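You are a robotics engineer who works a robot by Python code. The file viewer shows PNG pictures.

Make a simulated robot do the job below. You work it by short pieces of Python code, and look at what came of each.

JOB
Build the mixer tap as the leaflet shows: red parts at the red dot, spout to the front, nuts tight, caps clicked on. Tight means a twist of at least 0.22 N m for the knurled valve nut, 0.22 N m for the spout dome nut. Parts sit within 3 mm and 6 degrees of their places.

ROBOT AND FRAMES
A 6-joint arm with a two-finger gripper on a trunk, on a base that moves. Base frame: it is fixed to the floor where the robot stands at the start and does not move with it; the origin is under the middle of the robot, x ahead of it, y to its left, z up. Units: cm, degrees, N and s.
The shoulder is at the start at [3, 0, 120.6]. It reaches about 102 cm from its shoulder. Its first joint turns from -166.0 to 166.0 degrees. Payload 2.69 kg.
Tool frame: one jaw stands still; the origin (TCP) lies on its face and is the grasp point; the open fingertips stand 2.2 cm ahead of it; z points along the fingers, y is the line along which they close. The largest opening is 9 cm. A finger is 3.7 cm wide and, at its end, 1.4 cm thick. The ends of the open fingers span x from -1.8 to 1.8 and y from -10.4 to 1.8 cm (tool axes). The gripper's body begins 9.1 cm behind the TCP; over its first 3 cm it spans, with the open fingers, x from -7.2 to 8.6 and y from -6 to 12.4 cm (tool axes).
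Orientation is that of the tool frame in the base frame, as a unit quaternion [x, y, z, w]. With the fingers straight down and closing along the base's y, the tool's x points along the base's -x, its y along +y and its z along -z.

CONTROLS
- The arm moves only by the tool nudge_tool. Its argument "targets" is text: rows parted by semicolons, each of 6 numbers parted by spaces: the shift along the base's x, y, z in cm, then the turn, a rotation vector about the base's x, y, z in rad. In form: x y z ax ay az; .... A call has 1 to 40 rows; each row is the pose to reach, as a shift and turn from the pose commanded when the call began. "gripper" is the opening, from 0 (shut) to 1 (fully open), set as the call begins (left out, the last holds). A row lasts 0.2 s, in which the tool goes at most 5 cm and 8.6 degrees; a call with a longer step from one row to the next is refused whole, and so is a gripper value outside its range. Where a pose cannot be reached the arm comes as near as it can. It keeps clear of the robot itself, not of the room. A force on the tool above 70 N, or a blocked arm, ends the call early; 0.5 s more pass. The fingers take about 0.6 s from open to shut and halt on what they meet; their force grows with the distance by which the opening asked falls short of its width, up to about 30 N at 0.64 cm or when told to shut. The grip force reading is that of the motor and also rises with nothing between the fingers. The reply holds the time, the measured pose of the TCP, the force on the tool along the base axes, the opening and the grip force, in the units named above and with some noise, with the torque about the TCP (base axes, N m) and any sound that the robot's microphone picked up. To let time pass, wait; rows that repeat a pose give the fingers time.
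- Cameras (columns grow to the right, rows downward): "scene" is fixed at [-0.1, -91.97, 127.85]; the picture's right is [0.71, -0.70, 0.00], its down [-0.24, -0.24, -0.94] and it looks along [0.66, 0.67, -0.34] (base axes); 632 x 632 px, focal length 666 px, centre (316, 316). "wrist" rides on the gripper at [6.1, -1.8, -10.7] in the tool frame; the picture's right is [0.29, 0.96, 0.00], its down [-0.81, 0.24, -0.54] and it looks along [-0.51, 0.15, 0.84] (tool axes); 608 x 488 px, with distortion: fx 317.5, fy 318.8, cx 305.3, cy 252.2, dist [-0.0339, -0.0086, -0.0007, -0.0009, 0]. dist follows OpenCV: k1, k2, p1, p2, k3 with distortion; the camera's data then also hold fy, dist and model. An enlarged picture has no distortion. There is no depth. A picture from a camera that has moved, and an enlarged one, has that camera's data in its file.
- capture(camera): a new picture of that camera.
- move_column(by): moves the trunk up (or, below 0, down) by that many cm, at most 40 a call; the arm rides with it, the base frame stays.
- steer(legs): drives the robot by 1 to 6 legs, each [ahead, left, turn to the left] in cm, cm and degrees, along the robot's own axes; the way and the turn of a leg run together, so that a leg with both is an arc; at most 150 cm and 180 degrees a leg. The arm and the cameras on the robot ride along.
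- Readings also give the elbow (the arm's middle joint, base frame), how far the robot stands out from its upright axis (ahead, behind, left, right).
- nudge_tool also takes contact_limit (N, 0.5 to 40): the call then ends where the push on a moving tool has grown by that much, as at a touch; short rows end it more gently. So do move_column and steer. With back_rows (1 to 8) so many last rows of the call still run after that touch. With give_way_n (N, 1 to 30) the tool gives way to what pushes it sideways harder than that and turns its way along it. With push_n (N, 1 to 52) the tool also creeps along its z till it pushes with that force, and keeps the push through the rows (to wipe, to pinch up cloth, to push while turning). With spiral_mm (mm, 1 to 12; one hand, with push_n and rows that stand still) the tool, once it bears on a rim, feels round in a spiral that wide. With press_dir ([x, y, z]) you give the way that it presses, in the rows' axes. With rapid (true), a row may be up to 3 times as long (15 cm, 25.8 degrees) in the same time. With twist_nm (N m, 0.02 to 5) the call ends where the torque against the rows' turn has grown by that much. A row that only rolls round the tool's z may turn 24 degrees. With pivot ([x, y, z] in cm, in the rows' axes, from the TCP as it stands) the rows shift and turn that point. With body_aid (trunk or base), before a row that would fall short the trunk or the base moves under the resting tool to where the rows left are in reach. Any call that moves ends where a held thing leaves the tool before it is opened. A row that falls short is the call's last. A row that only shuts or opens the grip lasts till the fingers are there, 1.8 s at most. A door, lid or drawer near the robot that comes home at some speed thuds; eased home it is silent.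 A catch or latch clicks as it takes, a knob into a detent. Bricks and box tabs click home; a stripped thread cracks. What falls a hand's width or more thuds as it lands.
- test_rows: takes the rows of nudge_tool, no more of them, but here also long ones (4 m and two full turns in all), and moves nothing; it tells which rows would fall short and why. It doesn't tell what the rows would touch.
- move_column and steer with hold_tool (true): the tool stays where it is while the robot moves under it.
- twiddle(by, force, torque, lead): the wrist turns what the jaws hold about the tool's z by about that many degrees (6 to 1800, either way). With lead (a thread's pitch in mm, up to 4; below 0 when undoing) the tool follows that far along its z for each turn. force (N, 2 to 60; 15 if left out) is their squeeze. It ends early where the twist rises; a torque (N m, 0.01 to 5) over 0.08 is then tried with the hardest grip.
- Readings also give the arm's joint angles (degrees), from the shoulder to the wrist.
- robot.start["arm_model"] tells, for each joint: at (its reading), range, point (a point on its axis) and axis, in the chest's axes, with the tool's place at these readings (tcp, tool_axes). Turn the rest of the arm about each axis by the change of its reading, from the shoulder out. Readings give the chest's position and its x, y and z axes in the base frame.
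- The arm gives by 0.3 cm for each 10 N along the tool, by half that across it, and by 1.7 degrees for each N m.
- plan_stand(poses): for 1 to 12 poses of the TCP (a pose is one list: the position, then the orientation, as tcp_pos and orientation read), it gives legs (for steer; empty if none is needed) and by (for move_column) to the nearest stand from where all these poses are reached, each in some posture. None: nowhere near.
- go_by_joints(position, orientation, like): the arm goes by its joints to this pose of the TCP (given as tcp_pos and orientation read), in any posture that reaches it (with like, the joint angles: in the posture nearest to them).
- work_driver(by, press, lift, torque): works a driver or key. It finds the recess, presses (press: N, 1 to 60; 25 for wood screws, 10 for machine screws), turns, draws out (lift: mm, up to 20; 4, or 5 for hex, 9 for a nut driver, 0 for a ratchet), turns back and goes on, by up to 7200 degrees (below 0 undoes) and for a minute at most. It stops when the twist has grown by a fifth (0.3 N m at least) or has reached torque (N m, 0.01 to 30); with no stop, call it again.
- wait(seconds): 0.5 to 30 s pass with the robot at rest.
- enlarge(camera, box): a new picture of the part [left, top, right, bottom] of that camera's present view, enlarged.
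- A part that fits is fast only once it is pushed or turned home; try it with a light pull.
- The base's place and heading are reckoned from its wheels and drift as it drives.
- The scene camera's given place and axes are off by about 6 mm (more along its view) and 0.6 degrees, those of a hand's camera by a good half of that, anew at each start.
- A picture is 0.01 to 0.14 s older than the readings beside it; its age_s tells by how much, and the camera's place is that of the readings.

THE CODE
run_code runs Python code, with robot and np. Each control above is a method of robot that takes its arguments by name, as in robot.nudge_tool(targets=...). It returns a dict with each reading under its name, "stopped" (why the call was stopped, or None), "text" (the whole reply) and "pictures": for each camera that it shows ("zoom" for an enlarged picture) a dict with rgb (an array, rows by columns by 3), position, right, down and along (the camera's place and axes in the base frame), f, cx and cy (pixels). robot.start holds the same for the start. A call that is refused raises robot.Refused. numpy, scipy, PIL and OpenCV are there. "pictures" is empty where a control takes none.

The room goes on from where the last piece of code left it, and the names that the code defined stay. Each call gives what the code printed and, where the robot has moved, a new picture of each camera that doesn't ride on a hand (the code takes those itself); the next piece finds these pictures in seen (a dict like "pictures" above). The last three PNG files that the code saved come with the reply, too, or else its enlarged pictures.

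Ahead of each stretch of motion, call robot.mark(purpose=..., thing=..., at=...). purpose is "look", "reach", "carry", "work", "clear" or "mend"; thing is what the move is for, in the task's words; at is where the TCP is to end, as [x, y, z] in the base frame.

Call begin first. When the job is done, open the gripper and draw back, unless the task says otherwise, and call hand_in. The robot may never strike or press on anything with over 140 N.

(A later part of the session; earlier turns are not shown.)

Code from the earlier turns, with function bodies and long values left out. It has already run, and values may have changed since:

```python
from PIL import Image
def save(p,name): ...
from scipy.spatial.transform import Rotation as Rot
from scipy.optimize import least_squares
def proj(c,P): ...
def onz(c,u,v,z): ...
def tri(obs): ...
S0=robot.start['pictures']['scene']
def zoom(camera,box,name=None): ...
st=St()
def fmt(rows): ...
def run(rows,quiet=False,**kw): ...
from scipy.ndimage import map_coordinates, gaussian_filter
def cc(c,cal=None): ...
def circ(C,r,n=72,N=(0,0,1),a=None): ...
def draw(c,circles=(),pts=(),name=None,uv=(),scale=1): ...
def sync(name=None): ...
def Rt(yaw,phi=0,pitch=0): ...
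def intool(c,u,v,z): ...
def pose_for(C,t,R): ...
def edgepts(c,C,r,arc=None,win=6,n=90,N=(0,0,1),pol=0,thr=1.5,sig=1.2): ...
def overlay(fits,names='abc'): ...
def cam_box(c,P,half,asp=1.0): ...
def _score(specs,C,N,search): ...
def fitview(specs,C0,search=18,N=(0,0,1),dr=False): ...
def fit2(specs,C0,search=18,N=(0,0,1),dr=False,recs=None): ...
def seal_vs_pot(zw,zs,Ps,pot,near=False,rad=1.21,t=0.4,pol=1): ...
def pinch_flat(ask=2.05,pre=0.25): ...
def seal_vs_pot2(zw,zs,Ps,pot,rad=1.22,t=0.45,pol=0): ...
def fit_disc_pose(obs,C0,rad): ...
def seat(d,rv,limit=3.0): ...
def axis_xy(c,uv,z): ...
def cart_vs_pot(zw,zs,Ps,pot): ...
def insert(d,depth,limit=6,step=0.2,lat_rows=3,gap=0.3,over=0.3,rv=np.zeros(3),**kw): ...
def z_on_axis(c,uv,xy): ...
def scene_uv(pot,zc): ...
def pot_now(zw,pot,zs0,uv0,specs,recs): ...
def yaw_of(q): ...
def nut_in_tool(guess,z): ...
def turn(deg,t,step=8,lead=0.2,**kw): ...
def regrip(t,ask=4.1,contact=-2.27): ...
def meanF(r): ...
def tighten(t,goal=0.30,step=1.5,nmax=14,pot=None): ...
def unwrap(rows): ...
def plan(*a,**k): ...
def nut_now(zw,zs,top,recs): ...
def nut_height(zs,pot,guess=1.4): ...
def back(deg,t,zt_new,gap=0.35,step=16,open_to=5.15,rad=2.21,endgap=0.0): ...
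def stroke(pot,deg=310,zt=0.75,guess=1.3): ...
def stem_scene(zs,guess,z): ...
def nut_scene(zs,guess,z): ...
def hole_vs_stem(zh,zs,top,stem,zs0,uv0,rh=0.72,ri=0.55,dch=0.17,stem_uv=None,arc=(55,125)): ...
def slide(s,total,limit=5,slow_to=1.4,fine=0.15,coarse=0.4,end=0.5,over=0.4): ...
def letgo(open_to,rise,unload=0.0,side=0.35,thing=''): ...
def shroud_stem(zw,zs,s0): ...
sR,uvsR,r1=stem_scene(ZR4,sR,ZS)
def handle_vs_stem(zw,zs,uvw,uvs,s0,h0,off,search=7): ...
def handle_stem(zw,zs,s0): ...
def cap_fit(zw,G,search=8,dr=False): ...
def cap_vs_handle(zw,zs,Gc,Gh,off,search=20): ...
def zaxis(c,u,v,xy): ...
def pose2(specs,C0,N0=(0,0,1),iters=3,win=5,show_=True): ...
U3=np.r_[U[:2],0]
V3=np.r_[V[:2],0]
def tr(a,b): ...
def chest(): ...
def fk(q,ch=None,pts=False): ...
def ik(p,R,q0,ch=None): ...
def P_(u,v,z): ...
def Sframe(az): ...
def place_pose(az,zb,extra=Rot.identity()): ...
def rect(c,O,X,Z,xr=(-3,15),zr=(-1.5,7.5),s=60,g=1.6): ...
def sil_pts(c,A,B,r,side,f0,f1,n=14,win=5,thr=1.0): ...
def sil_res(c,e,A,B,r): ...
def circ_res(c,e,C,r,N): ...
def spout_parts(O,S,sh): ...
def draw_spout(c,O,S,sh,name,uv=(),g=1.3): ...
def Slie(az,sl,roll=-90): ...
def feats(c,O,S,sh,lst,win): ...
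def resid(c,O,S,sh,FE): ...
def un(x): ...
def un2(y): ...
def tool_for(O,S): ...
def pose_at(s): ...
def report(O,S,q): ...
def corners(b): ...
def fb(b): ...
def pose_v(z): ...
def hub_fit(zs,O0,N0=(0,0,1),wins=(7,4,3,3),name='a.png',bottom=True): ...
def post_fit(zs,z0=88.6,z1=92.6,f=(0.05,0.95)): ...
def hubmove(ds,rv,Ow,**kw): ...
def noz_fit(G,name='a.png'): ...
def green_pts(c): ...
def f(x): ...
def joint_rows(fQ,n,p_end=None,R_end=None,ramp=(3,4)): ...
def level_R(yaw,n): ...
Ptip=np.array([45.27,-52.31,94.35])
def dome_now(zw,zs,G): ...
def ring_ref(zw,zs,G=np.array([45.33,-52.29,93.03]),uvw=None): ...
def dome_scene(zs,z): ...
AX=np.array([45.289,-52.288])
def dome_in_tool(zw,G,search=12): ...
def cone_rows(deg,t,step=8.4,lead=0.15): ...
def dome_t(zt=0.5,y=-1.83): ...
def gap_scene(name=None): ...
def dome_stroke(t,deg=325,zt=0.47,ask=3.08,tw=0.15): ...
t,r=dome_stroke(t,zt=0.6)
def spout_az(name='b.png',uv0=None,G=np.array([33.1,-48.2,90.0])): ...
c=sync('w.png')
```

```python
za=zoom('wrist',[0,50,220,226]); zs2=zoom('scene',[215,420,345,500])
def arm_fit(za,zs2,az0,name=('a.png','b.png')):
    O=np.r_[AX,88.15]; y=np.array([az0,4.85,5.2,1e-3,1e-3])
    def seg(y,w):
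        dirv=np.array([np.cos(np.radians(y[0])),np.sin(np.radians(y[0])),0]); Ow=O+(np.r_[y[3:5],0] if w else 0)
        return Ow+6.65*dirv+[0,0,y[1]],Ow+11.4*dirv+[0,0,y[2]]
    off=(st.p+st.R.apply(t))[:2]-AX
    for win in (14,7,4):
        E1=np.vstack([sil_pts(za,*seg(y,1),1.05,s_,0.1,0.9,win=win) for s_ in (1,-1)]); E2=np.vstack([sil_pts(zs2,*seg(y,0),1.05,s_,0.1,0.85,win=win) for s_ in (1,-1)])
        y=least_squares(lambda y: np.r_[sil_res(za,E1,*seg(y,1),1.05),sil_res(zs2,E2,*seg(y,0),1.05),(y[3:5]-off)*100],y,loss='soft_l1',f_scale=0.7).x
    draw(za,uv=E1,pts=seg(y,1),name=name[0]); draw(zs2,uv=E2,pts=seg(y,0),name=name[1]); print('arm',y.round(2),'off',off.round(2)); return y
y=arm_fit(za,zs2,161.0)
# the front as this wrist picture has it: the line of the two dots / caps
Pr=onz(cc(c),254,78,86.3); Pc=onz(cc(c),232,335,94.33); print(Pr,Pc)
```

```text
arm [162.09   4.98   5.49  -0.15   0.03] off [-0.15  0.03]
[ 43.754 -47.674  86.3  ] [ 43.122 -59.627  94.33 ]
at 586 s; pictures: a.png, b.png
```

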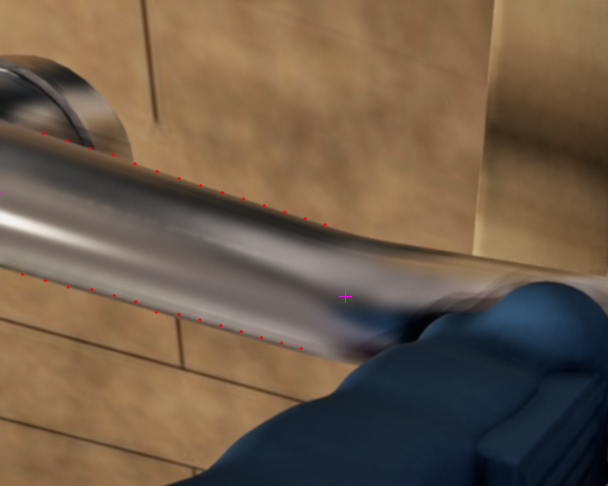

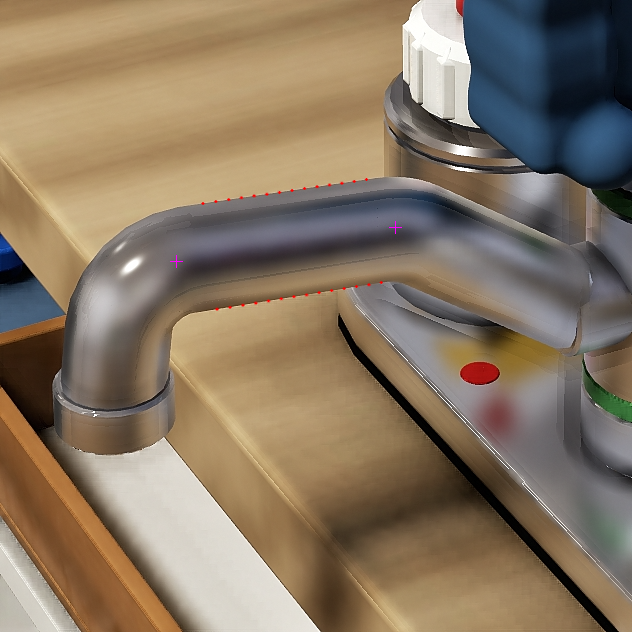

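```python
r=run([[0,0,0,0,0,0]]*2,gripper=2.0/9); sync()
r=tighten(t,goal=0.30,step=1.5,nmax=10)
print(r['text'][-200:])
spout_az()
c=sync()
zs=zoom('scene',cam_box(S0,Ptip-[0,0,3],60),'zs.png')
t,zw,rec=dome_t(0.6); overlay([rec])
```

```text
clock=586.5 tcp_pos=[46.83, -52.59, 95.77] orientation=[0.786, 0.619, 0.0, 0.002] ft_force=[-1.7, 2.9, 1.2] moment=[0.01, -0.06, -0.16] opening=3.48 grasp_force=29.2 | stopped: None
   > mean force: [-1.85, 2.25, 0.98]
   > joints allow a turn about the tool's z of: [130.0, -200.0]
   cmd [ 46.91  -52.673  95.891]
1.5 yaw -104.4 F [-1.8  1.1  0.9] M [-0.02, -0.08, 0.12] twist 0.131 3.48 29.1 []
3.0 yaw -105.8 F [0.3 2.6 1.8] M [0.07, -0.04, 0.13] twist 0.177 3.48 29.2 []
4.5 yaw -107.6 F [0.1 0.7 2.4] M [0.05, -0.05, 0.18] twist 0.193 3.48 29.1 []
6.0 yaw -109.0 F [-1.2  1.5  1.2] M [0.05, -0.02, 0.18] twist 0.199 3.48 29.0 []
7.5 yaw -110.1 F [-1.5  0.5  1.2] M [0.04, 0.0, 0.2] twist 0.199 3.48 29.1 []
9.0 yaw -111.9 F [-1.1  1.9  2.3] M [0.02, -0.09, 0.12] twist 0.144 3.48 28.6 []
10.5 yaw -113.3 F [-1.2  3.5  2.2] M [0.04, -0.04, 0.17] twist 0.22 3.48 28.6 []
12.0 yaw -115.0 F [-2.7  0.1  2.2] M [0.07, -0.01, 0.1] twist 0.081 3.48 28.5 []
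13.5 yaw -116.1 F [-3.4  3.   2.4] M [0.04, -0.03, 0.26] twist 0.281 3.48 28.7 []
15.0 yaw -117.7 F [-2.1 -0.9  2.6] M [0.05, 0.1, 0.31] twist 0.277 3.48 28.6 []
5]
robot x, y, heading: [22.81, 2.97, 0.1]
stands out: [35.6, 27.0, 27.0, 69.2]
chest position: [23.02, 2.78, 105.56]
chest axes: [[1.0, 0.0011, -0.001], [-0.0011, 1.0, 0.0027], [0.001, -0.0027, 1.0]]
   by reach: az 161.9 z 90.39 | by height [(89.87, 158.6, 12.57), (90.1, 160.1, 12.66)] 0.84
   nut in hand [ 0.07 -1.81  0.69] 0.48
at 591 s; pictures: scene, b.png, zs.png, a.png
```

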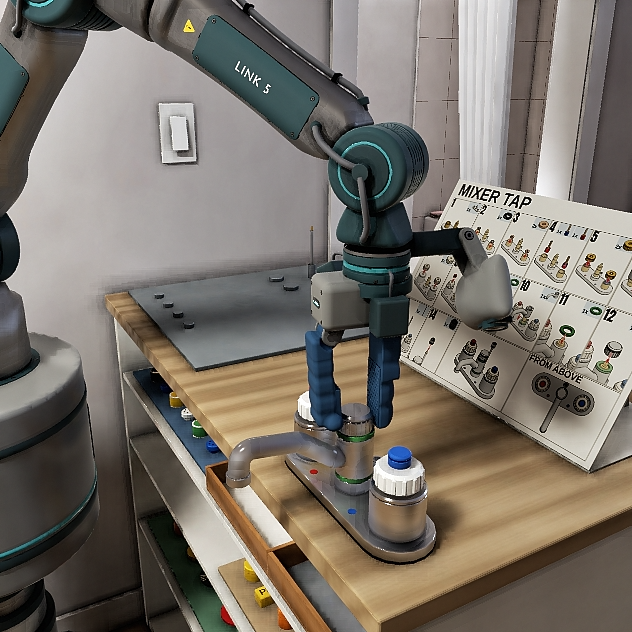

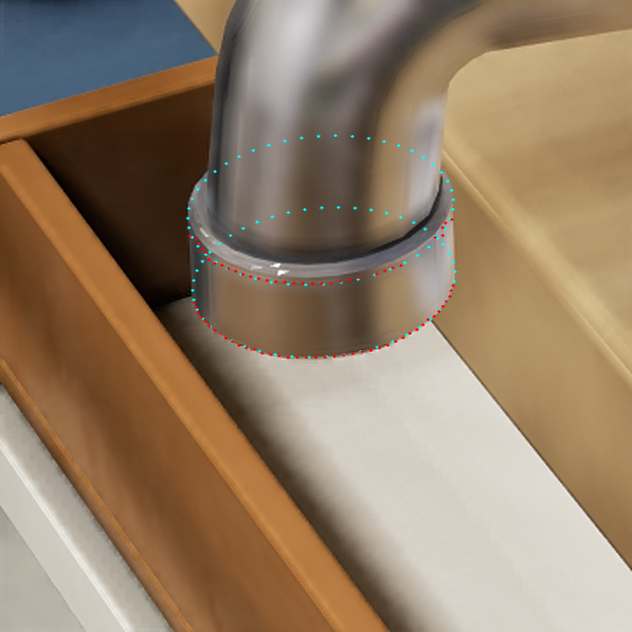

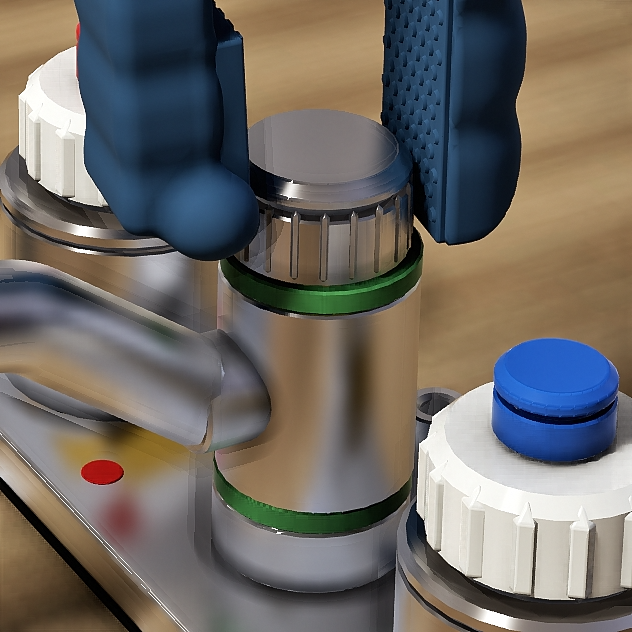

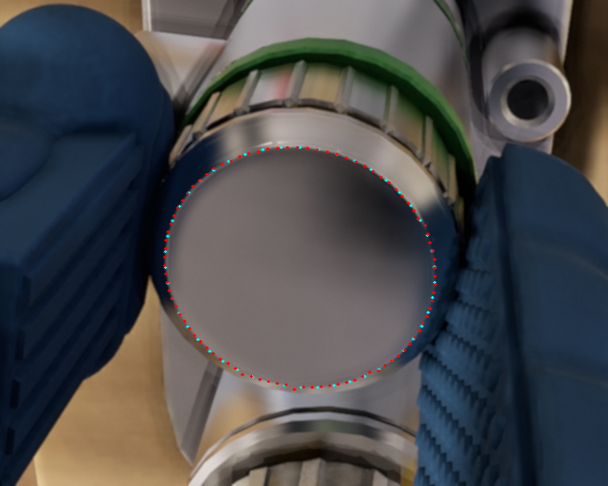

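```python
def held_twist(t,n=4):
    out=[]
    for i in range(n):
        r=robot.wait(seconds=0.5); st.last=r; F=np.array(r.get('mean force',r['ft_force'])); ar=st.R.apply(t)/100; out.append(r['moment'][2]-(ar[0]*F[1]-ar[1]*F[0]))
    print('held twist',np.round(out,3),'mean',round(np.mean(out),3),F,r['opening'],r['grasp_force']); return np.mean(out)
zs0=zoom('scene',cam_box(S0,Ptip,26))
r=tighten(t,goal=0.34,step=1.2,nmax=5)
held_twist(t,3)
c=sync(); zs=zoom('scene',cam_box(S0,Ptip,26))
Image.fromarray(np.hstack([np.asarray(zs0['rgb']),np.asarray(zs['rgb'])]).astype(np.uint8)).save('zs.png')
t,zw,rec=dome_t(0.6); overlay([rec])
```

```text
1.2 yaw -118.9 F [-2.5  0.3  1.3] M [-0.04, -0.04, 0.3] twist 0.282 3.48 28.7 []
2.4 yaw -120.2 F [-1.4 -0.9  1. ] M [0.06, 0.1, 0.3] twist 0.273 3.48 28.4 []
3.5999999999999996 yaw -121.1 F [-1.3  0.6  1.8] M [0.02, 0.02, 0.35] twist 0.346 3.48 28.1 []
held twist [0.278 0.235 0.21 ] mean 0.241 [-2.06  0.68  1.27] 3.48 28.6
   nut in hand [ 0.03 -1.8   0.71] 0.47
at 594 s; pictures: scene, zs.png, a.png
```

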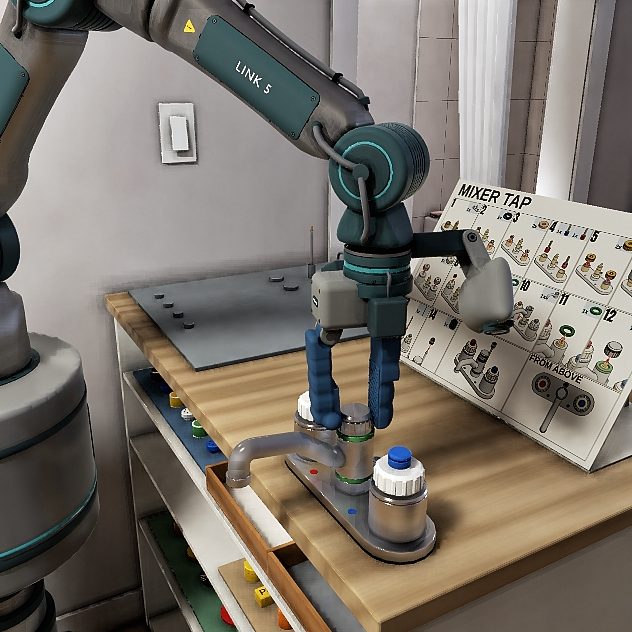

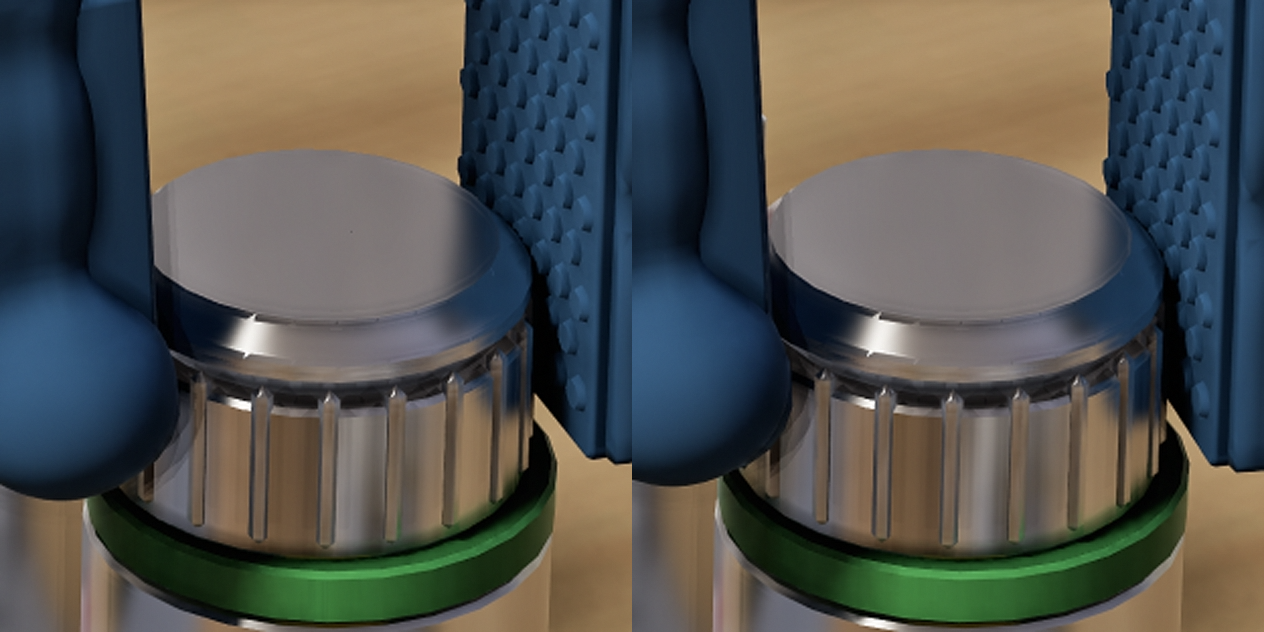

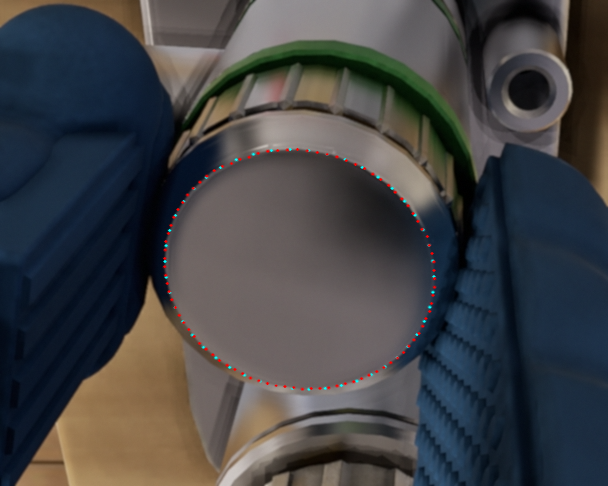

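```python
zs0=zs
r=tighten(t,goal=0.40,step=1.4,nmax=4)
held_twist(t,2)
c=sync(); zs=zoom('scene',cam_box(S0,np.array([45.27,-52.31,94.35]),26))
Image.fromarray(np.hstack([np.asarray(zs0['rgb']),np.asarray(zs['rgb'])]).astype(np.uint8)).save('zs.png')
spout_az()
t,zw,rec=dome_t(0.6)
```

```text
1.4 yaw -122.8 F [-2.9  0.   1.2] M [0.01, 0.02, 0.32] twist 0.291 3.48 28.3 []
2.8 yaw -124.5 F [-1.5  1.2  1.2] M [-0.07, -0.05, 0.18] twist 0.182 3.43 27.5 []
4.199999999999999 yaw -125.3 F [-1.6  0.5  0.7] M [-0.04, 0.01, 0.32] twist 0.31 3.43 27.9 []
5.6 yaw -126.9 F [-2.1  0.5  0.6] M [-0.04, 0.0, 0.32] twist 0.304 3.47 28.0 []
held twist [0.216 0.225] mean 0.22 [-2.43  0.14  1.02] 3.46 28.1
   by reach: az 161.9 z 90.39 | by height [(89.87, 158.5, 12.57), (90.1, 160.0, 12.66)] 0.9
   nut in hand [ 0.06 -1.79  0.66] 0.42
at 597 s; pictures: scene, zs.png, b.png
```

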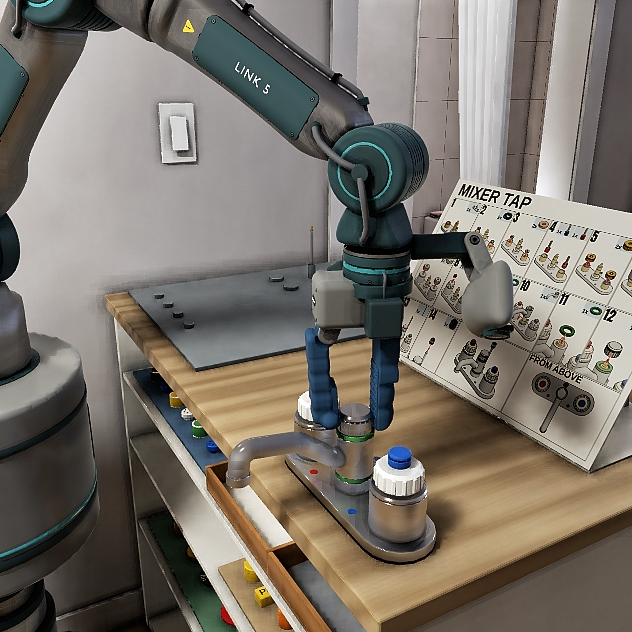

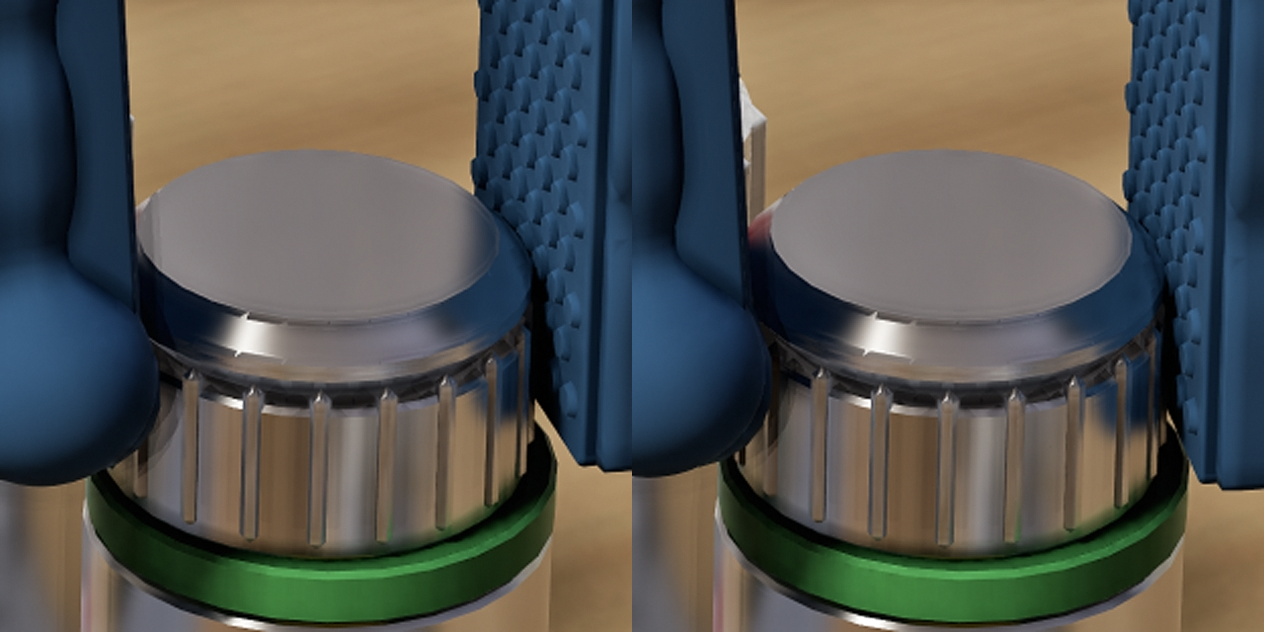

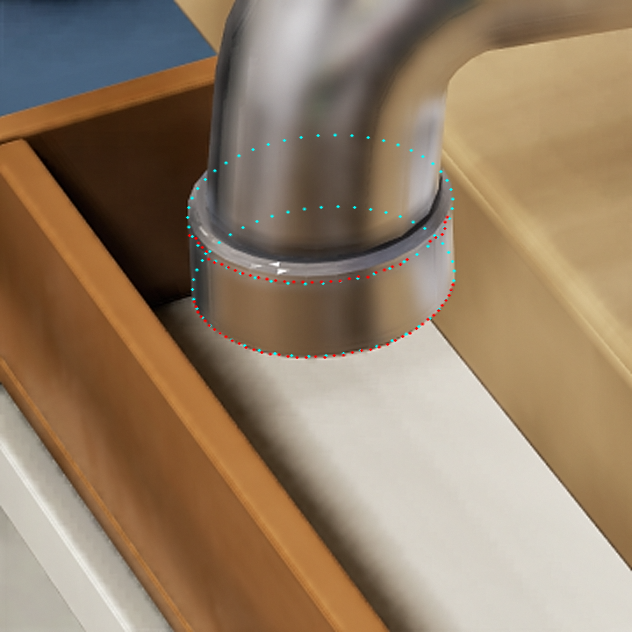

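```python
letgo(4.4,4.2,side=0.35,thing='dome nut')
Wtop=st.c
Ztube_w=zoom('wrist',cam_box(st.c,np.array([48.15,-53.15,88.6]),45,0.8),'a.png')
Ztube_s=zoom('scene',cam_box(S0,np.array([48.15,-53.15,90.0]),30),'b.png')
Zrod_s=zoom('scene',cam_box(S0,np.array([96.95,6.63,91.5]),32),'c.png')
```

```text
clock=598.7 tcp_pos=[46.89, -53.59, 99.93] orientation=[0.897, 0.443, -0.001, 0.003] ft_force=[-0.3, 1.0, 0.0] moment=[-0.01, -0.01, 0.01] opening=4.34 grasp_force=0.1 | stopped: None
   > joints allow a turn about the tool's z of: [110.0, -230.0]
   cmd [ 46.881 -53.516 100.068]
at 599 s; pictures: scene, a.png, b.png, c.png
```

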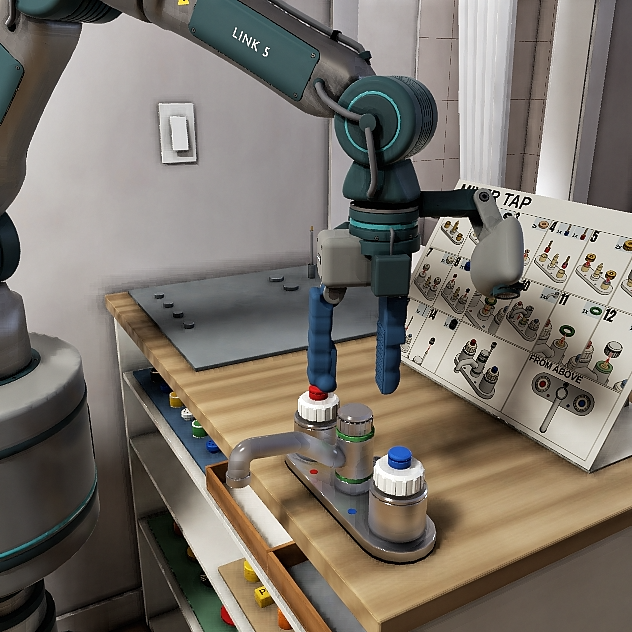

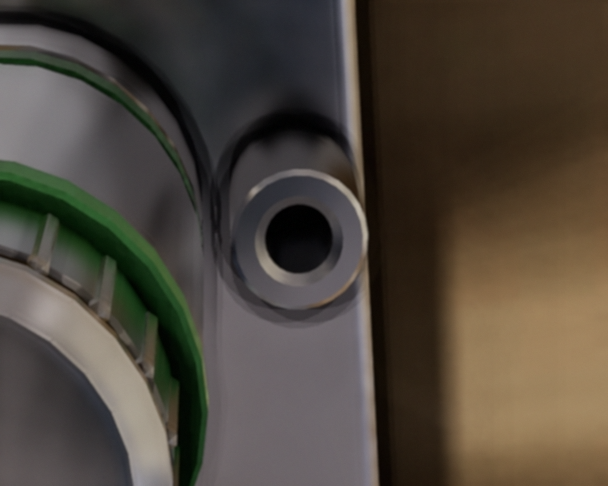

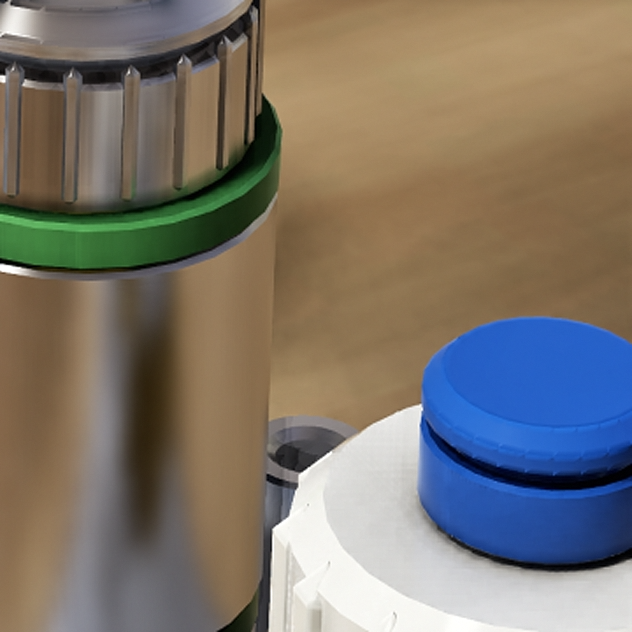

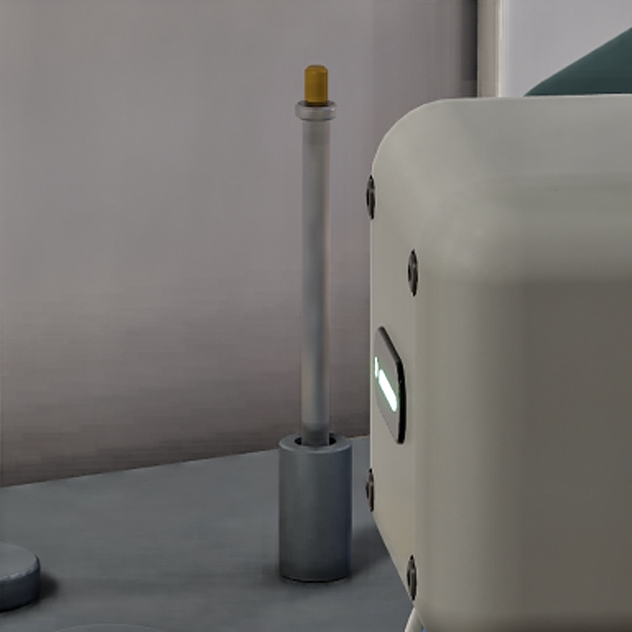

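```python
recs=[]
Gw=onz(cc(Ztube_w),300,240,88.55); Gs=onz(cc(Ztube_s),310,452,88.55)
Tb=fit2([(Ztube_w,0,0.72,None),(Ztube_w,0,0.5,None),(Ztube_s,0,0.72,[(235,320)]),(Ztube_s,0,0.48,[(130,310)])],np.array([Gw,Gs]),recs=recs,search=6); overlay(recs)
print('tube',Tb,'from the post',Tb[:2]-AX,np.linalg.norm(Tb[:2]-AX))
for nm,uv_ in (('top',(317,68)),('collar top',(316.5,105)),('collar bottom',(316.5,117)),('stand top',(315.5,441)),('foot',(315,573))):
    print(nm,z_on_axis(Zrod_s,uv_,[96.96,6.64]).round(2))
Rtop=np.array([96.96,6.64,96.93])
R1=Rt(-127,-3)
tgt=pose_for(Rtop,[-1.05,-1.15,-1.55],R1); print(tgt)
way=[[53,-44,102.5],[72,-20,103],tgt+[-2.5,-2.5,7.3],tgt+[0,0,4.0],tgt]
rows=plan(way,R1,vmax=4.5,blend=[4,10,2.5,1.8],amax=1.3); print(len(rows),robot.test_rows(targets=fmt(rows))['text'][:300])
for q_ in rows[-8:]:
    p=st.p+q_[:3]; R=Rot.from_rotvec(q_[3:])*st.R; print(p.round(1),R.inv().apply(Rtop-p).round(1))
worst=99
for q_ in rows:
    p=st.p+q_[:3]; R=Rot.from_rotvec(q_[3:])*st.R
    for k_ in (p+R.apply([-7.2,12.4,-9.1]),p+R.apply([-7.2,12.4,-19])):
        if k_@U3>78: worst=min(worst,k_@V3); print('corner',round(k_@U3,1),round(k_@V3,1),round(k_[2],1)) if k_@V3<0 else None
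print(worst)
```

```text
fit2 [ 48.126 -53.131  88.405] miss 0.074 [([296.2, 237.3], 1.65, 0.0), ([311.2, 452.5], 1.19, 0.0)]
tube [ 48.126 -53.131  88.405] from the post [ 2.837 -0.843] 2.959555761152338
top [96.98  6.63 96.96]
collar top [96.97  6.63 96.15]
collar bottom [96.97  6.63 95.89]
stand top [96.95  6.65 88.69]
foot [96.95  6.65 85.69]
[98.444  6.836 95.322]
23 every row is in reach
[ 85.8  -6.  102.8] [16.9  1.5  5.8]
[ 88.8  -2.9 102.7] [12.6  1.   5.8]
[ 91.8   0.2 102.7] [8.3 0.4 5.7]
[ 94.9   3.2 102.6] [ 4.  -0.1  5.7]
[ 97.5   5.9 100.6] [ 0.3 -0.7  3.7]
[98.4  6.8 97.8] [-1.  -1.   0.9]
[98.4  6.8 95.9] [-1.1 -1.1 -0.9]
[98.4  6.8 95.3] [-1.  -1.2 -1.6]
corner 79.3 -22.2 111.7
corner 79.5 -22.2 121.6
corner 81.1 -18.2 111.8
corner 81.3 -18.3 121.7
corner 83.0 -14.3 111.8
corner 83.2 -14.4 121.6
corner 84.9 -10.5 111.7
corner 85.2 -10.6 121.6
corner 87.0 -6.7 111.7
corner 87.3 -6.8 121.6
corner 89.1 -2.9 111.6
corner 89.4 -3.0 121.5
-22.229170940487457
at 599 s; pictures: scene, a.png, b.png
```

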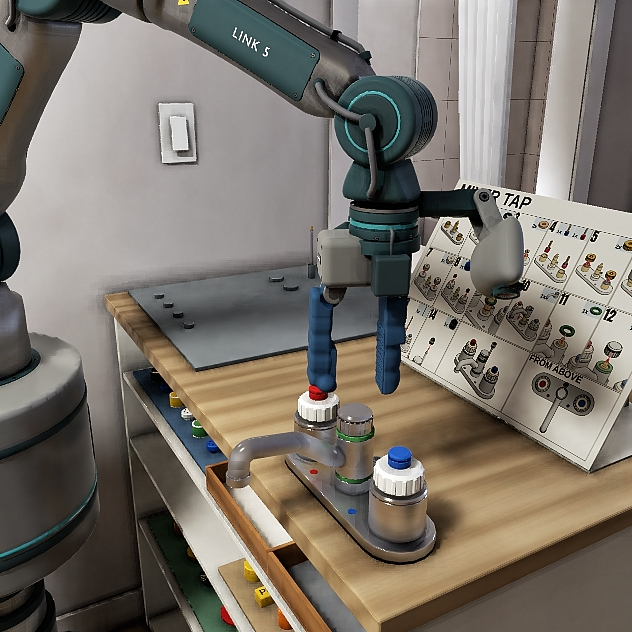

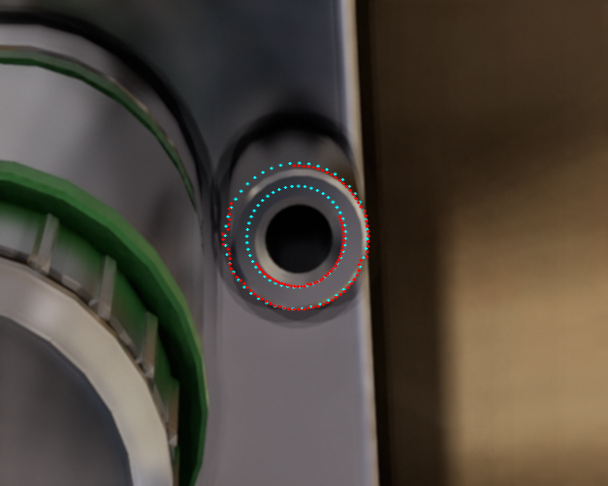

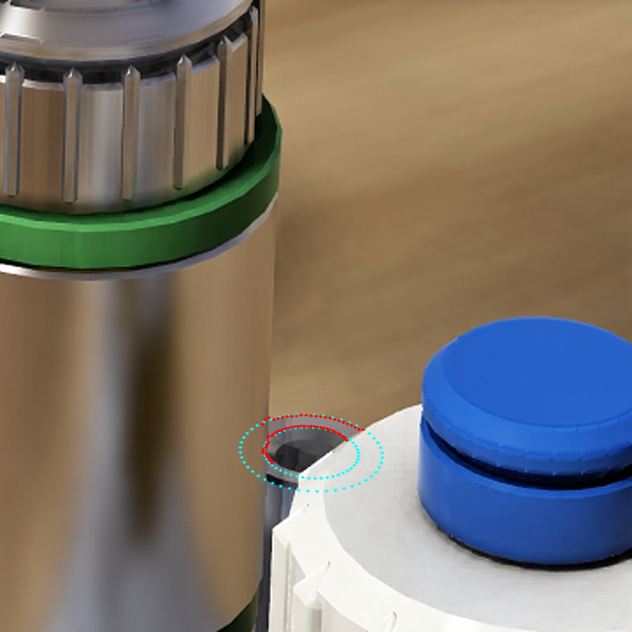

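```python
robot.mark(purpose='reach',thing='pop-up rod',at=[float(v) for v in pose_for(Rtop,[-1.05,-0.45,-1.55],R1)])
r=run(rows,gripper=2.3/9); print(r['joint angles'])
c=sync('w.png')
zw=zoom('wrist',[200,130,400,350],'zw.png')
zs=zoom('scene',cam_box(S0,np.array([96.96,6.64,95.0]),22),'zs.png')
```

```text
clock=604.2 tcp_pos=[98.18, 7.0, 95.54] orientation=[0.896, 0.444, -0.01, -0.021] ft_force=[0.4, 0.0, -0.3] moment=[0.02, -0.01, 0.02] opening=2.23 grasp_force=0.0 | stopped: None
   > joints allow a turn about the tool's z of: [40.0, -300.0]
   cmd [98.444  6.836 95.322]
[-2.6, 55.2, 0.0, 49.8, 1.7, 76.8, 129.4]
at 604 s; pictures: scene, w.png, zw.png, zs.png
```

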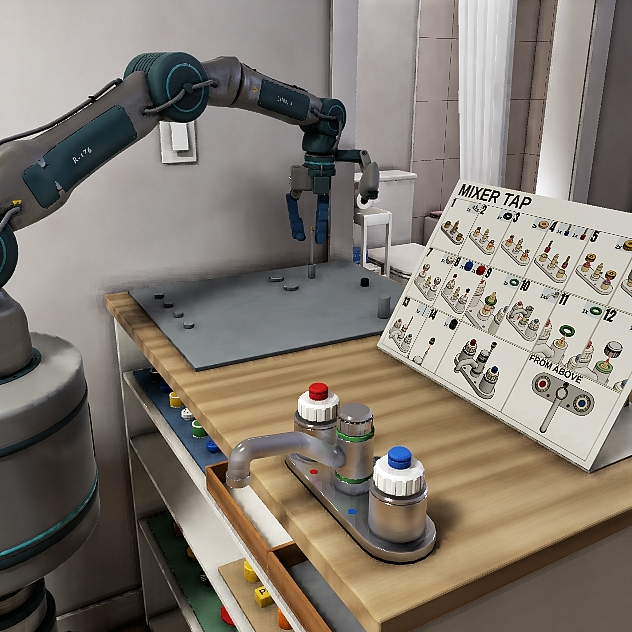

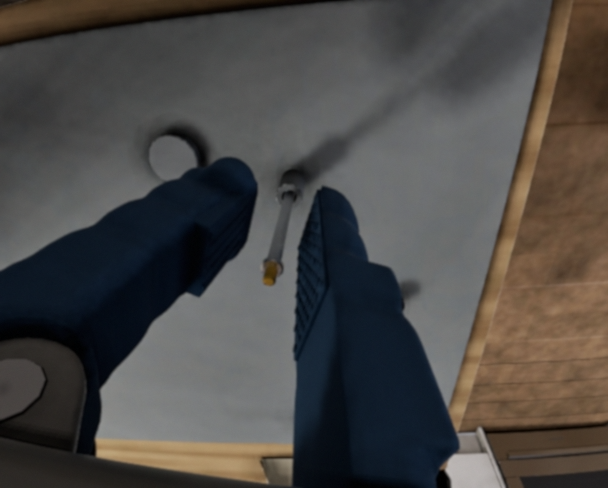

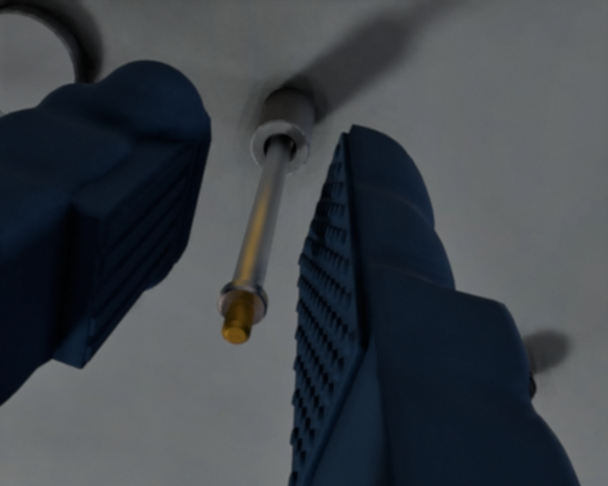

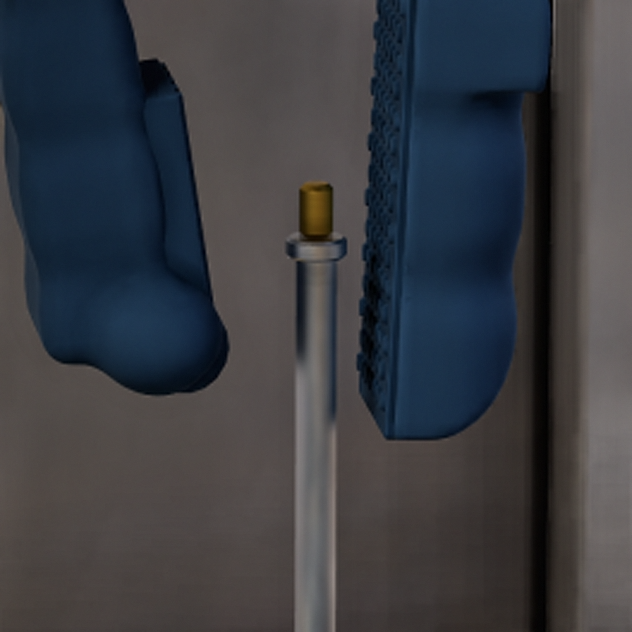

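```python
P1,e_=tri([(cc(zw),235.5,335),(cc(zs),316.5,185)]); print(P1,e_,st.R.inv().apply(P1-st.p))
tt=intool(zw,235.5,335,96.96); tc=intool(zw,243,301,96.12); tsd=intool(zw,280,145,88.69); print(tt,tc,tsd,(tsd-tt)/np.linalg.norm(tsd-tt))
tt=(tt+st.R.inv().apply(P1-st.p))/2
sh_=st.R.apply([tt[0]+1.0,tc[1]+0.50,0]); sh_[2]=-(tt[2]+1.5); print(sh_)
r=run([np.r_[sh_*f_,0,0,0] for f_ in (0.5,0.85,0.92)])
c=sync()
zw=zoom('wrist',[200,130,400,350],'zw.png')
zs=zoom('scene',cam_box(S0,np.array([96.96,6.64,95.0]),22),'zs.png')
```

```text
[96.767  6.549 96.993] [0.08194700396148916, 0.08194700396148957] [-1.172 -1.046 -1.378]
[-1.182 -1.124 -1.342] [-1.059 -1.098 -0.502] [-1.058 -0.745  6.92 ] [0.015 0.046 0.999]
[-0.584  0.219 -0.14 ]
clock=605.3 tcp_pos=[97.83, 7.17, 95.46] orientation=[0.895, 0.445, -0.01, -0.02] ft_force=[0.3, 0.4, 0.8] moment=[0.02, -0.02, -0.02] opening=2.23 grasp_force=0.1 | stopped: None
   > joints allow a turn about the tool's z of: [40.0, -300.0]
   cmd [97.72   7.096 95.44 ]
at 605 s; pictures: scene, zw.png, zs.png
```

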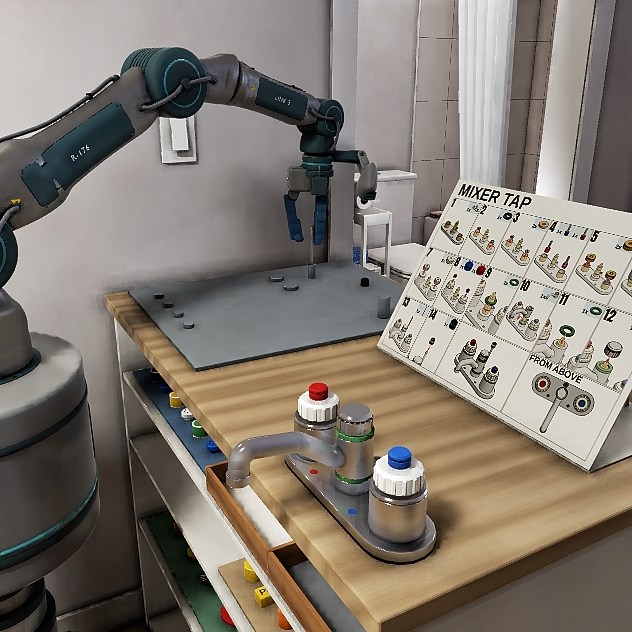

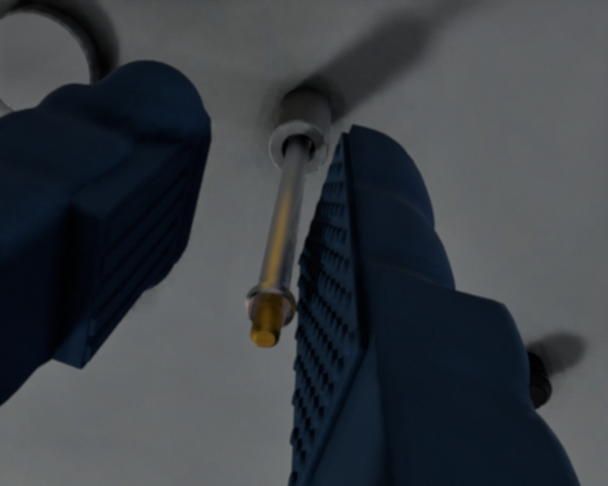

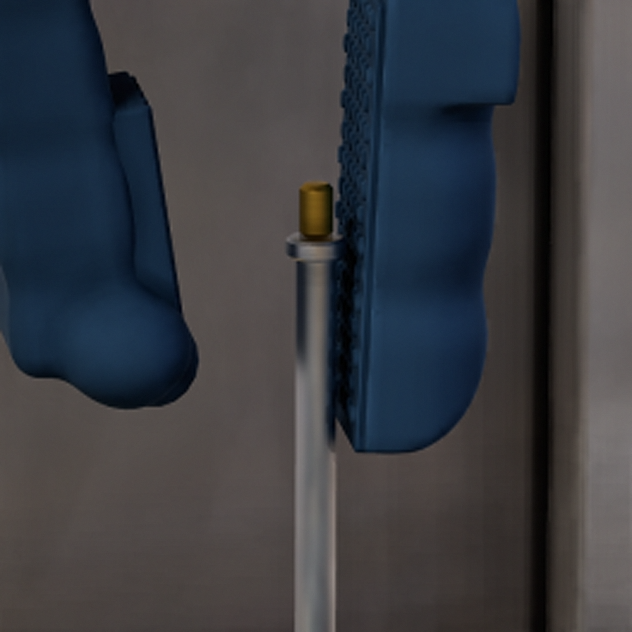

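```python
r=run([[0,0,0,0,0,0]]*4,gripper=0.15/9)
c=sync()
zw=zoom('wrist',[200,130,400,350],'zw.png')
zs=zoom('scene',cam_box(S0,np.array([96.96,6.64,91.5]),32),'zs0.png')
assert 0.35<r['opening']<0.9 and r['grasp_force']>6
robot.mark(purpose='carry',thing='pop-up rod',at=[49.0,-53.8,96.0])
r=run([[0,0,z,0,0,0] for z in (0.3,0.9,1.7,2.5,3.3,3.9,4.2)],contact_limit=8)
c=sync(); Wrod1=c
Zr1w=zoom('wrist',[240,150,340,310],'zw2.png')
Zr1s=zoom('scene',cam_box(S0,np.array([96.96,6.64,95.0]),36),'zs.png')
```

```text
clock=606.6 tcp_pos=[97.83, 7.19, 95.41] orientation=[0.895, 0.444, -0.013, -0.026] ft_force=[-1.4, -0.5, -0.5] moment=[-0.01, 0.02, 0.0] opening=0.67 grasp_force=29.3 | stopped: None
   > mean force: [-0.48, 0.19, 0.11]
   > joints allow a turn about the tool's z of: [40.0, -300.0]
   cmd [97.815  7.117 95.278]
clock=608.8 tcp_pos=[97.81, 7.18, 99.55] orientation=[0.895, 0.444, -0.013, -0.025] ft_force=[-1.0, 0.5, 0.2] moment=[0.0, 0.0, 0.03] opening=0.67 grasp_force=29.6 | stopped: None
   > joints allow a turn about the tool's z of: [40.0, -300.0]
   cmd [97.864  7.129 99.518]
at 609 s; pictures: scene, zs0.png, zw2.png, zs.png
```

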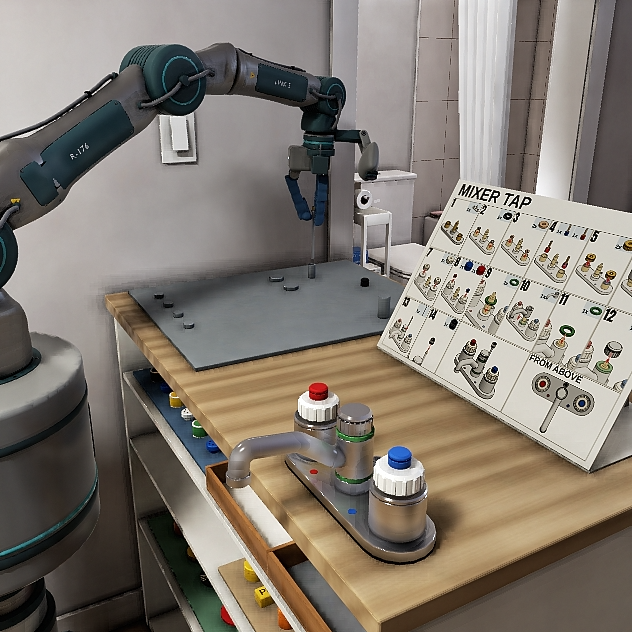

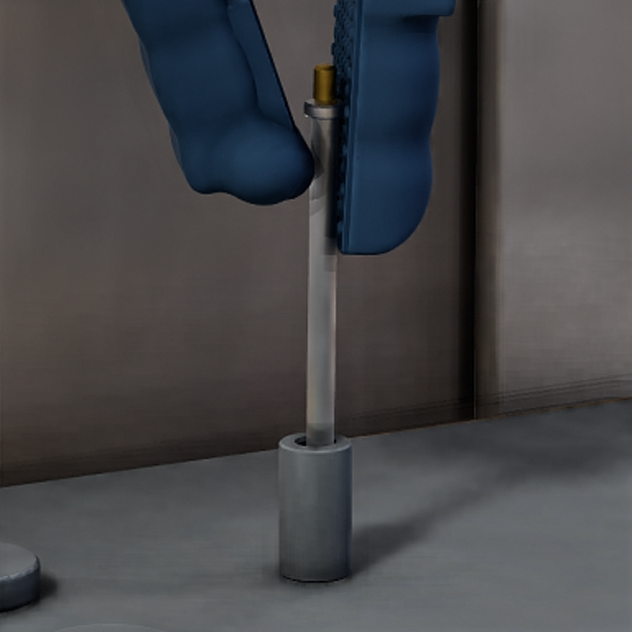

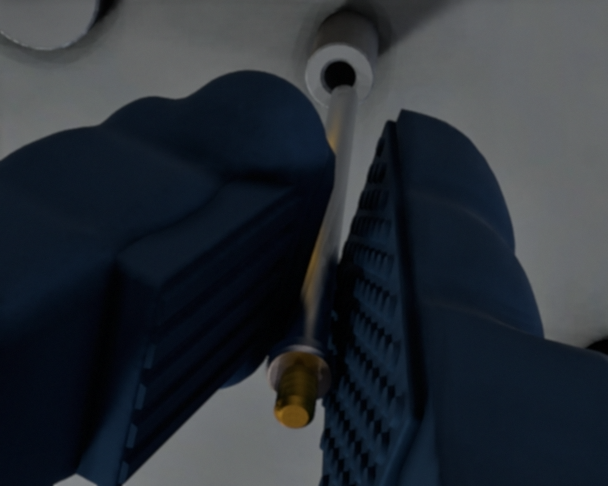

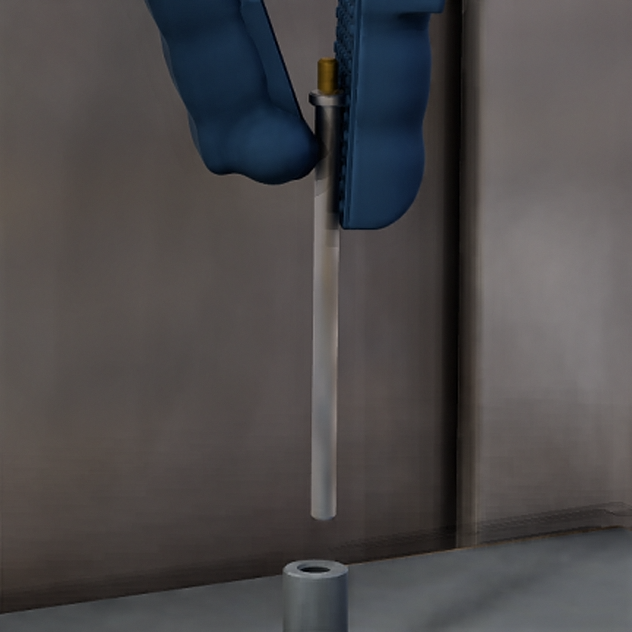

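```python
Pt,e1_=tri([(cc(Zr1w),293,414),(cc(Zr1s),327,61)]); Pb,e2_=tri([(cc(Zr1w),342,97),(cc(Zr1s),323.5,515)]); print(Pt,e1_,Pb,e2_)
Lrod=np.linalg.norm(Pt-Pb); nrod=(Pt-Pb)/Lrod; print(Lrod,np.degrees(nrod[:2]))
t_rt=st.R.inv().apply(Pt-st.p); t_rb=st.R.inv().apply(Pb-st.p); print(t_rt,t_rb)
fixr=Rot.from_rotvec(np.cross(nrod,[0,0,1]))
R2=Rot.from_euler('z',-69,degrees=True)*fixr*st.R; print(yaw_of(R2.as_quat()),R2.apply(t_rt-t_rb))
Tb=np.array([48.14,-53.14,88.43])
tgt=pose_for(Tb+[0,0,0.9],t_rb,R2); print(tgt)
way=[st.p+[-1.5,-1.5,2.2],[72,-19,102.5],[57,-48,101.5],tgt+np.r_[U3[:2]*2.5,1.3],tgt]
rows=plan(way,R2,vmax=4.0,blend=[2,10,5,2],amax=1.0,rot_span=(0.15,0.88)); print(len(rows),robot.test_rows(targets=fmt(rows))['text'][:300])
for q_ in rows[:3]+rows[-8:]:
    p=st.p+q_[:3]; R=Rot.from_rotvec(q_[3:])*st.R; b=p+R.apply(t_rb); print(b.round(1),'to red',np.linalg.norm(b[:2]-sR[:2]).round(1),'to post',np.linalg.norm(b[:2]-AX).round(2))
for q_ in rows:
    p=st.p+q_[:3]; R=Rot.from_rotvec(q_[3:])*st.R; k_=p+R.apply([-7.2,12.4,-9.1]); assert not (k_@U3>88 and k_@V3<-2), k_
```

```text
[ 97.047   6.487 101.186] [0.09350954090795709, 0.09350954090795512] [96.987  6.556 90.027] [0.10647712240907171, 0.10647712240907879]
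11.158641345845068 [ 0.308 -0.353]
[-0.977 -0.405 -1.662] [-0.961  0.13   9.483]
163.83306247735354 [-0.    -0.    11.159]
[ 48.986 -53.723  98.807]
25 every row is in reach
[96.8  6.3 90.4] to red 71.0 to post 77.99
[96.   5.6 91.4] to red 69.9 to post 76.94
[94.4  4.  92.2] to red 67.7 to post 74.73
[ 59.9 -40.2  92.3] to red 13.2 to post 18.94
[ 58.1 -43.6  92.2] to red 10.7 to post 15.53
[ 56.2 -46.8  91.9] to red 8.9 to post 12.23
[ 54.  -49.9  91.5] to red 8.2 to post 9.02
[ 51.8 -52.4  90.9] to red 8.7 to post 6.5
[ 49.8 -53.4  90.2] to red 8.9 to post 4.68
[ 48.6 -53.2  89.6] to red 8.5 to post 3.4
[ 48.1 -53.1  89.3] to red 8.4 to post 2.98
at 609 s; pictures: scene
```

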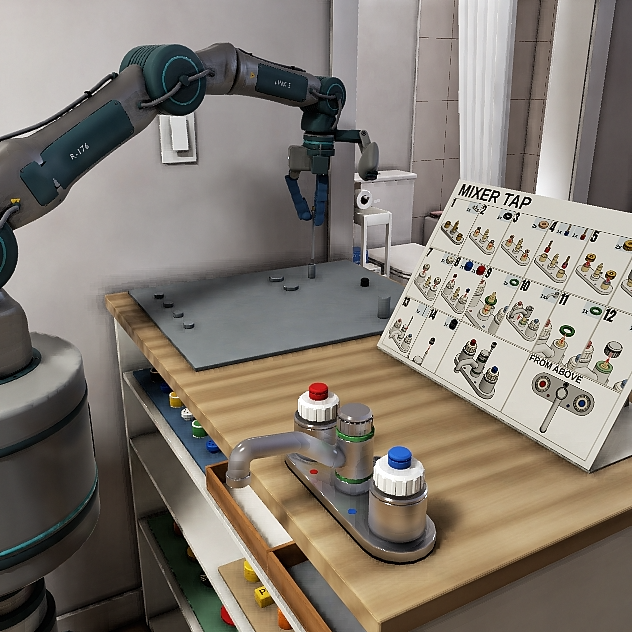

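```python
tgt2=tgt+U3*0.2
way=[st.p+[-1.5,-1.5,2.2],[72,-19,102.5],[57,-48,101.5],tgt2+np.r_[U3[:2]*2.5,1.3],tgt2]
rows=plan(way,R2,vmax=4.0,blend=[2,10,5,2],amax=1.0,rot_span=(0.15,0.88))
r=run(rows); print(r['joint angles'])
c=sync('w.png'); Wrod2=c
Zr2w_=zoom('wrist',cam_box(c,Tb+[0,0,0.5],41,0.8),'zw.png')
Zr2wf=zoom('wrist',[240,150,340,310])
Zr2s_=zoom('scene',cam_box(S0,Tb+[0,0,1.5],26),'zs.png')
Zr2sf=zoom('scene',cam_box(S0,Tb+[0,0,6],70))
```

```text
clock=614.9 tcp_pos=[49.09, -53.65, 98.86] orientation=[0.99, -0.141, 0.003, -0.022] ft_force=[0.3, 0.0, 0.1] moment=[-0.02, 0.0, 0.01] opening=0.67 grasp_force=29.8 | stopped: None
   > joints allow a turn about the tool's z of: [40.0, -300.0]
   cmd [ 49.179 -53.774  98.807]
[68.5, 35.1, 0.0, 82.3, 1.8, 64.3, 127.0]
at 615 s; pictures: scene, w.png, zw.png, zs.png
```

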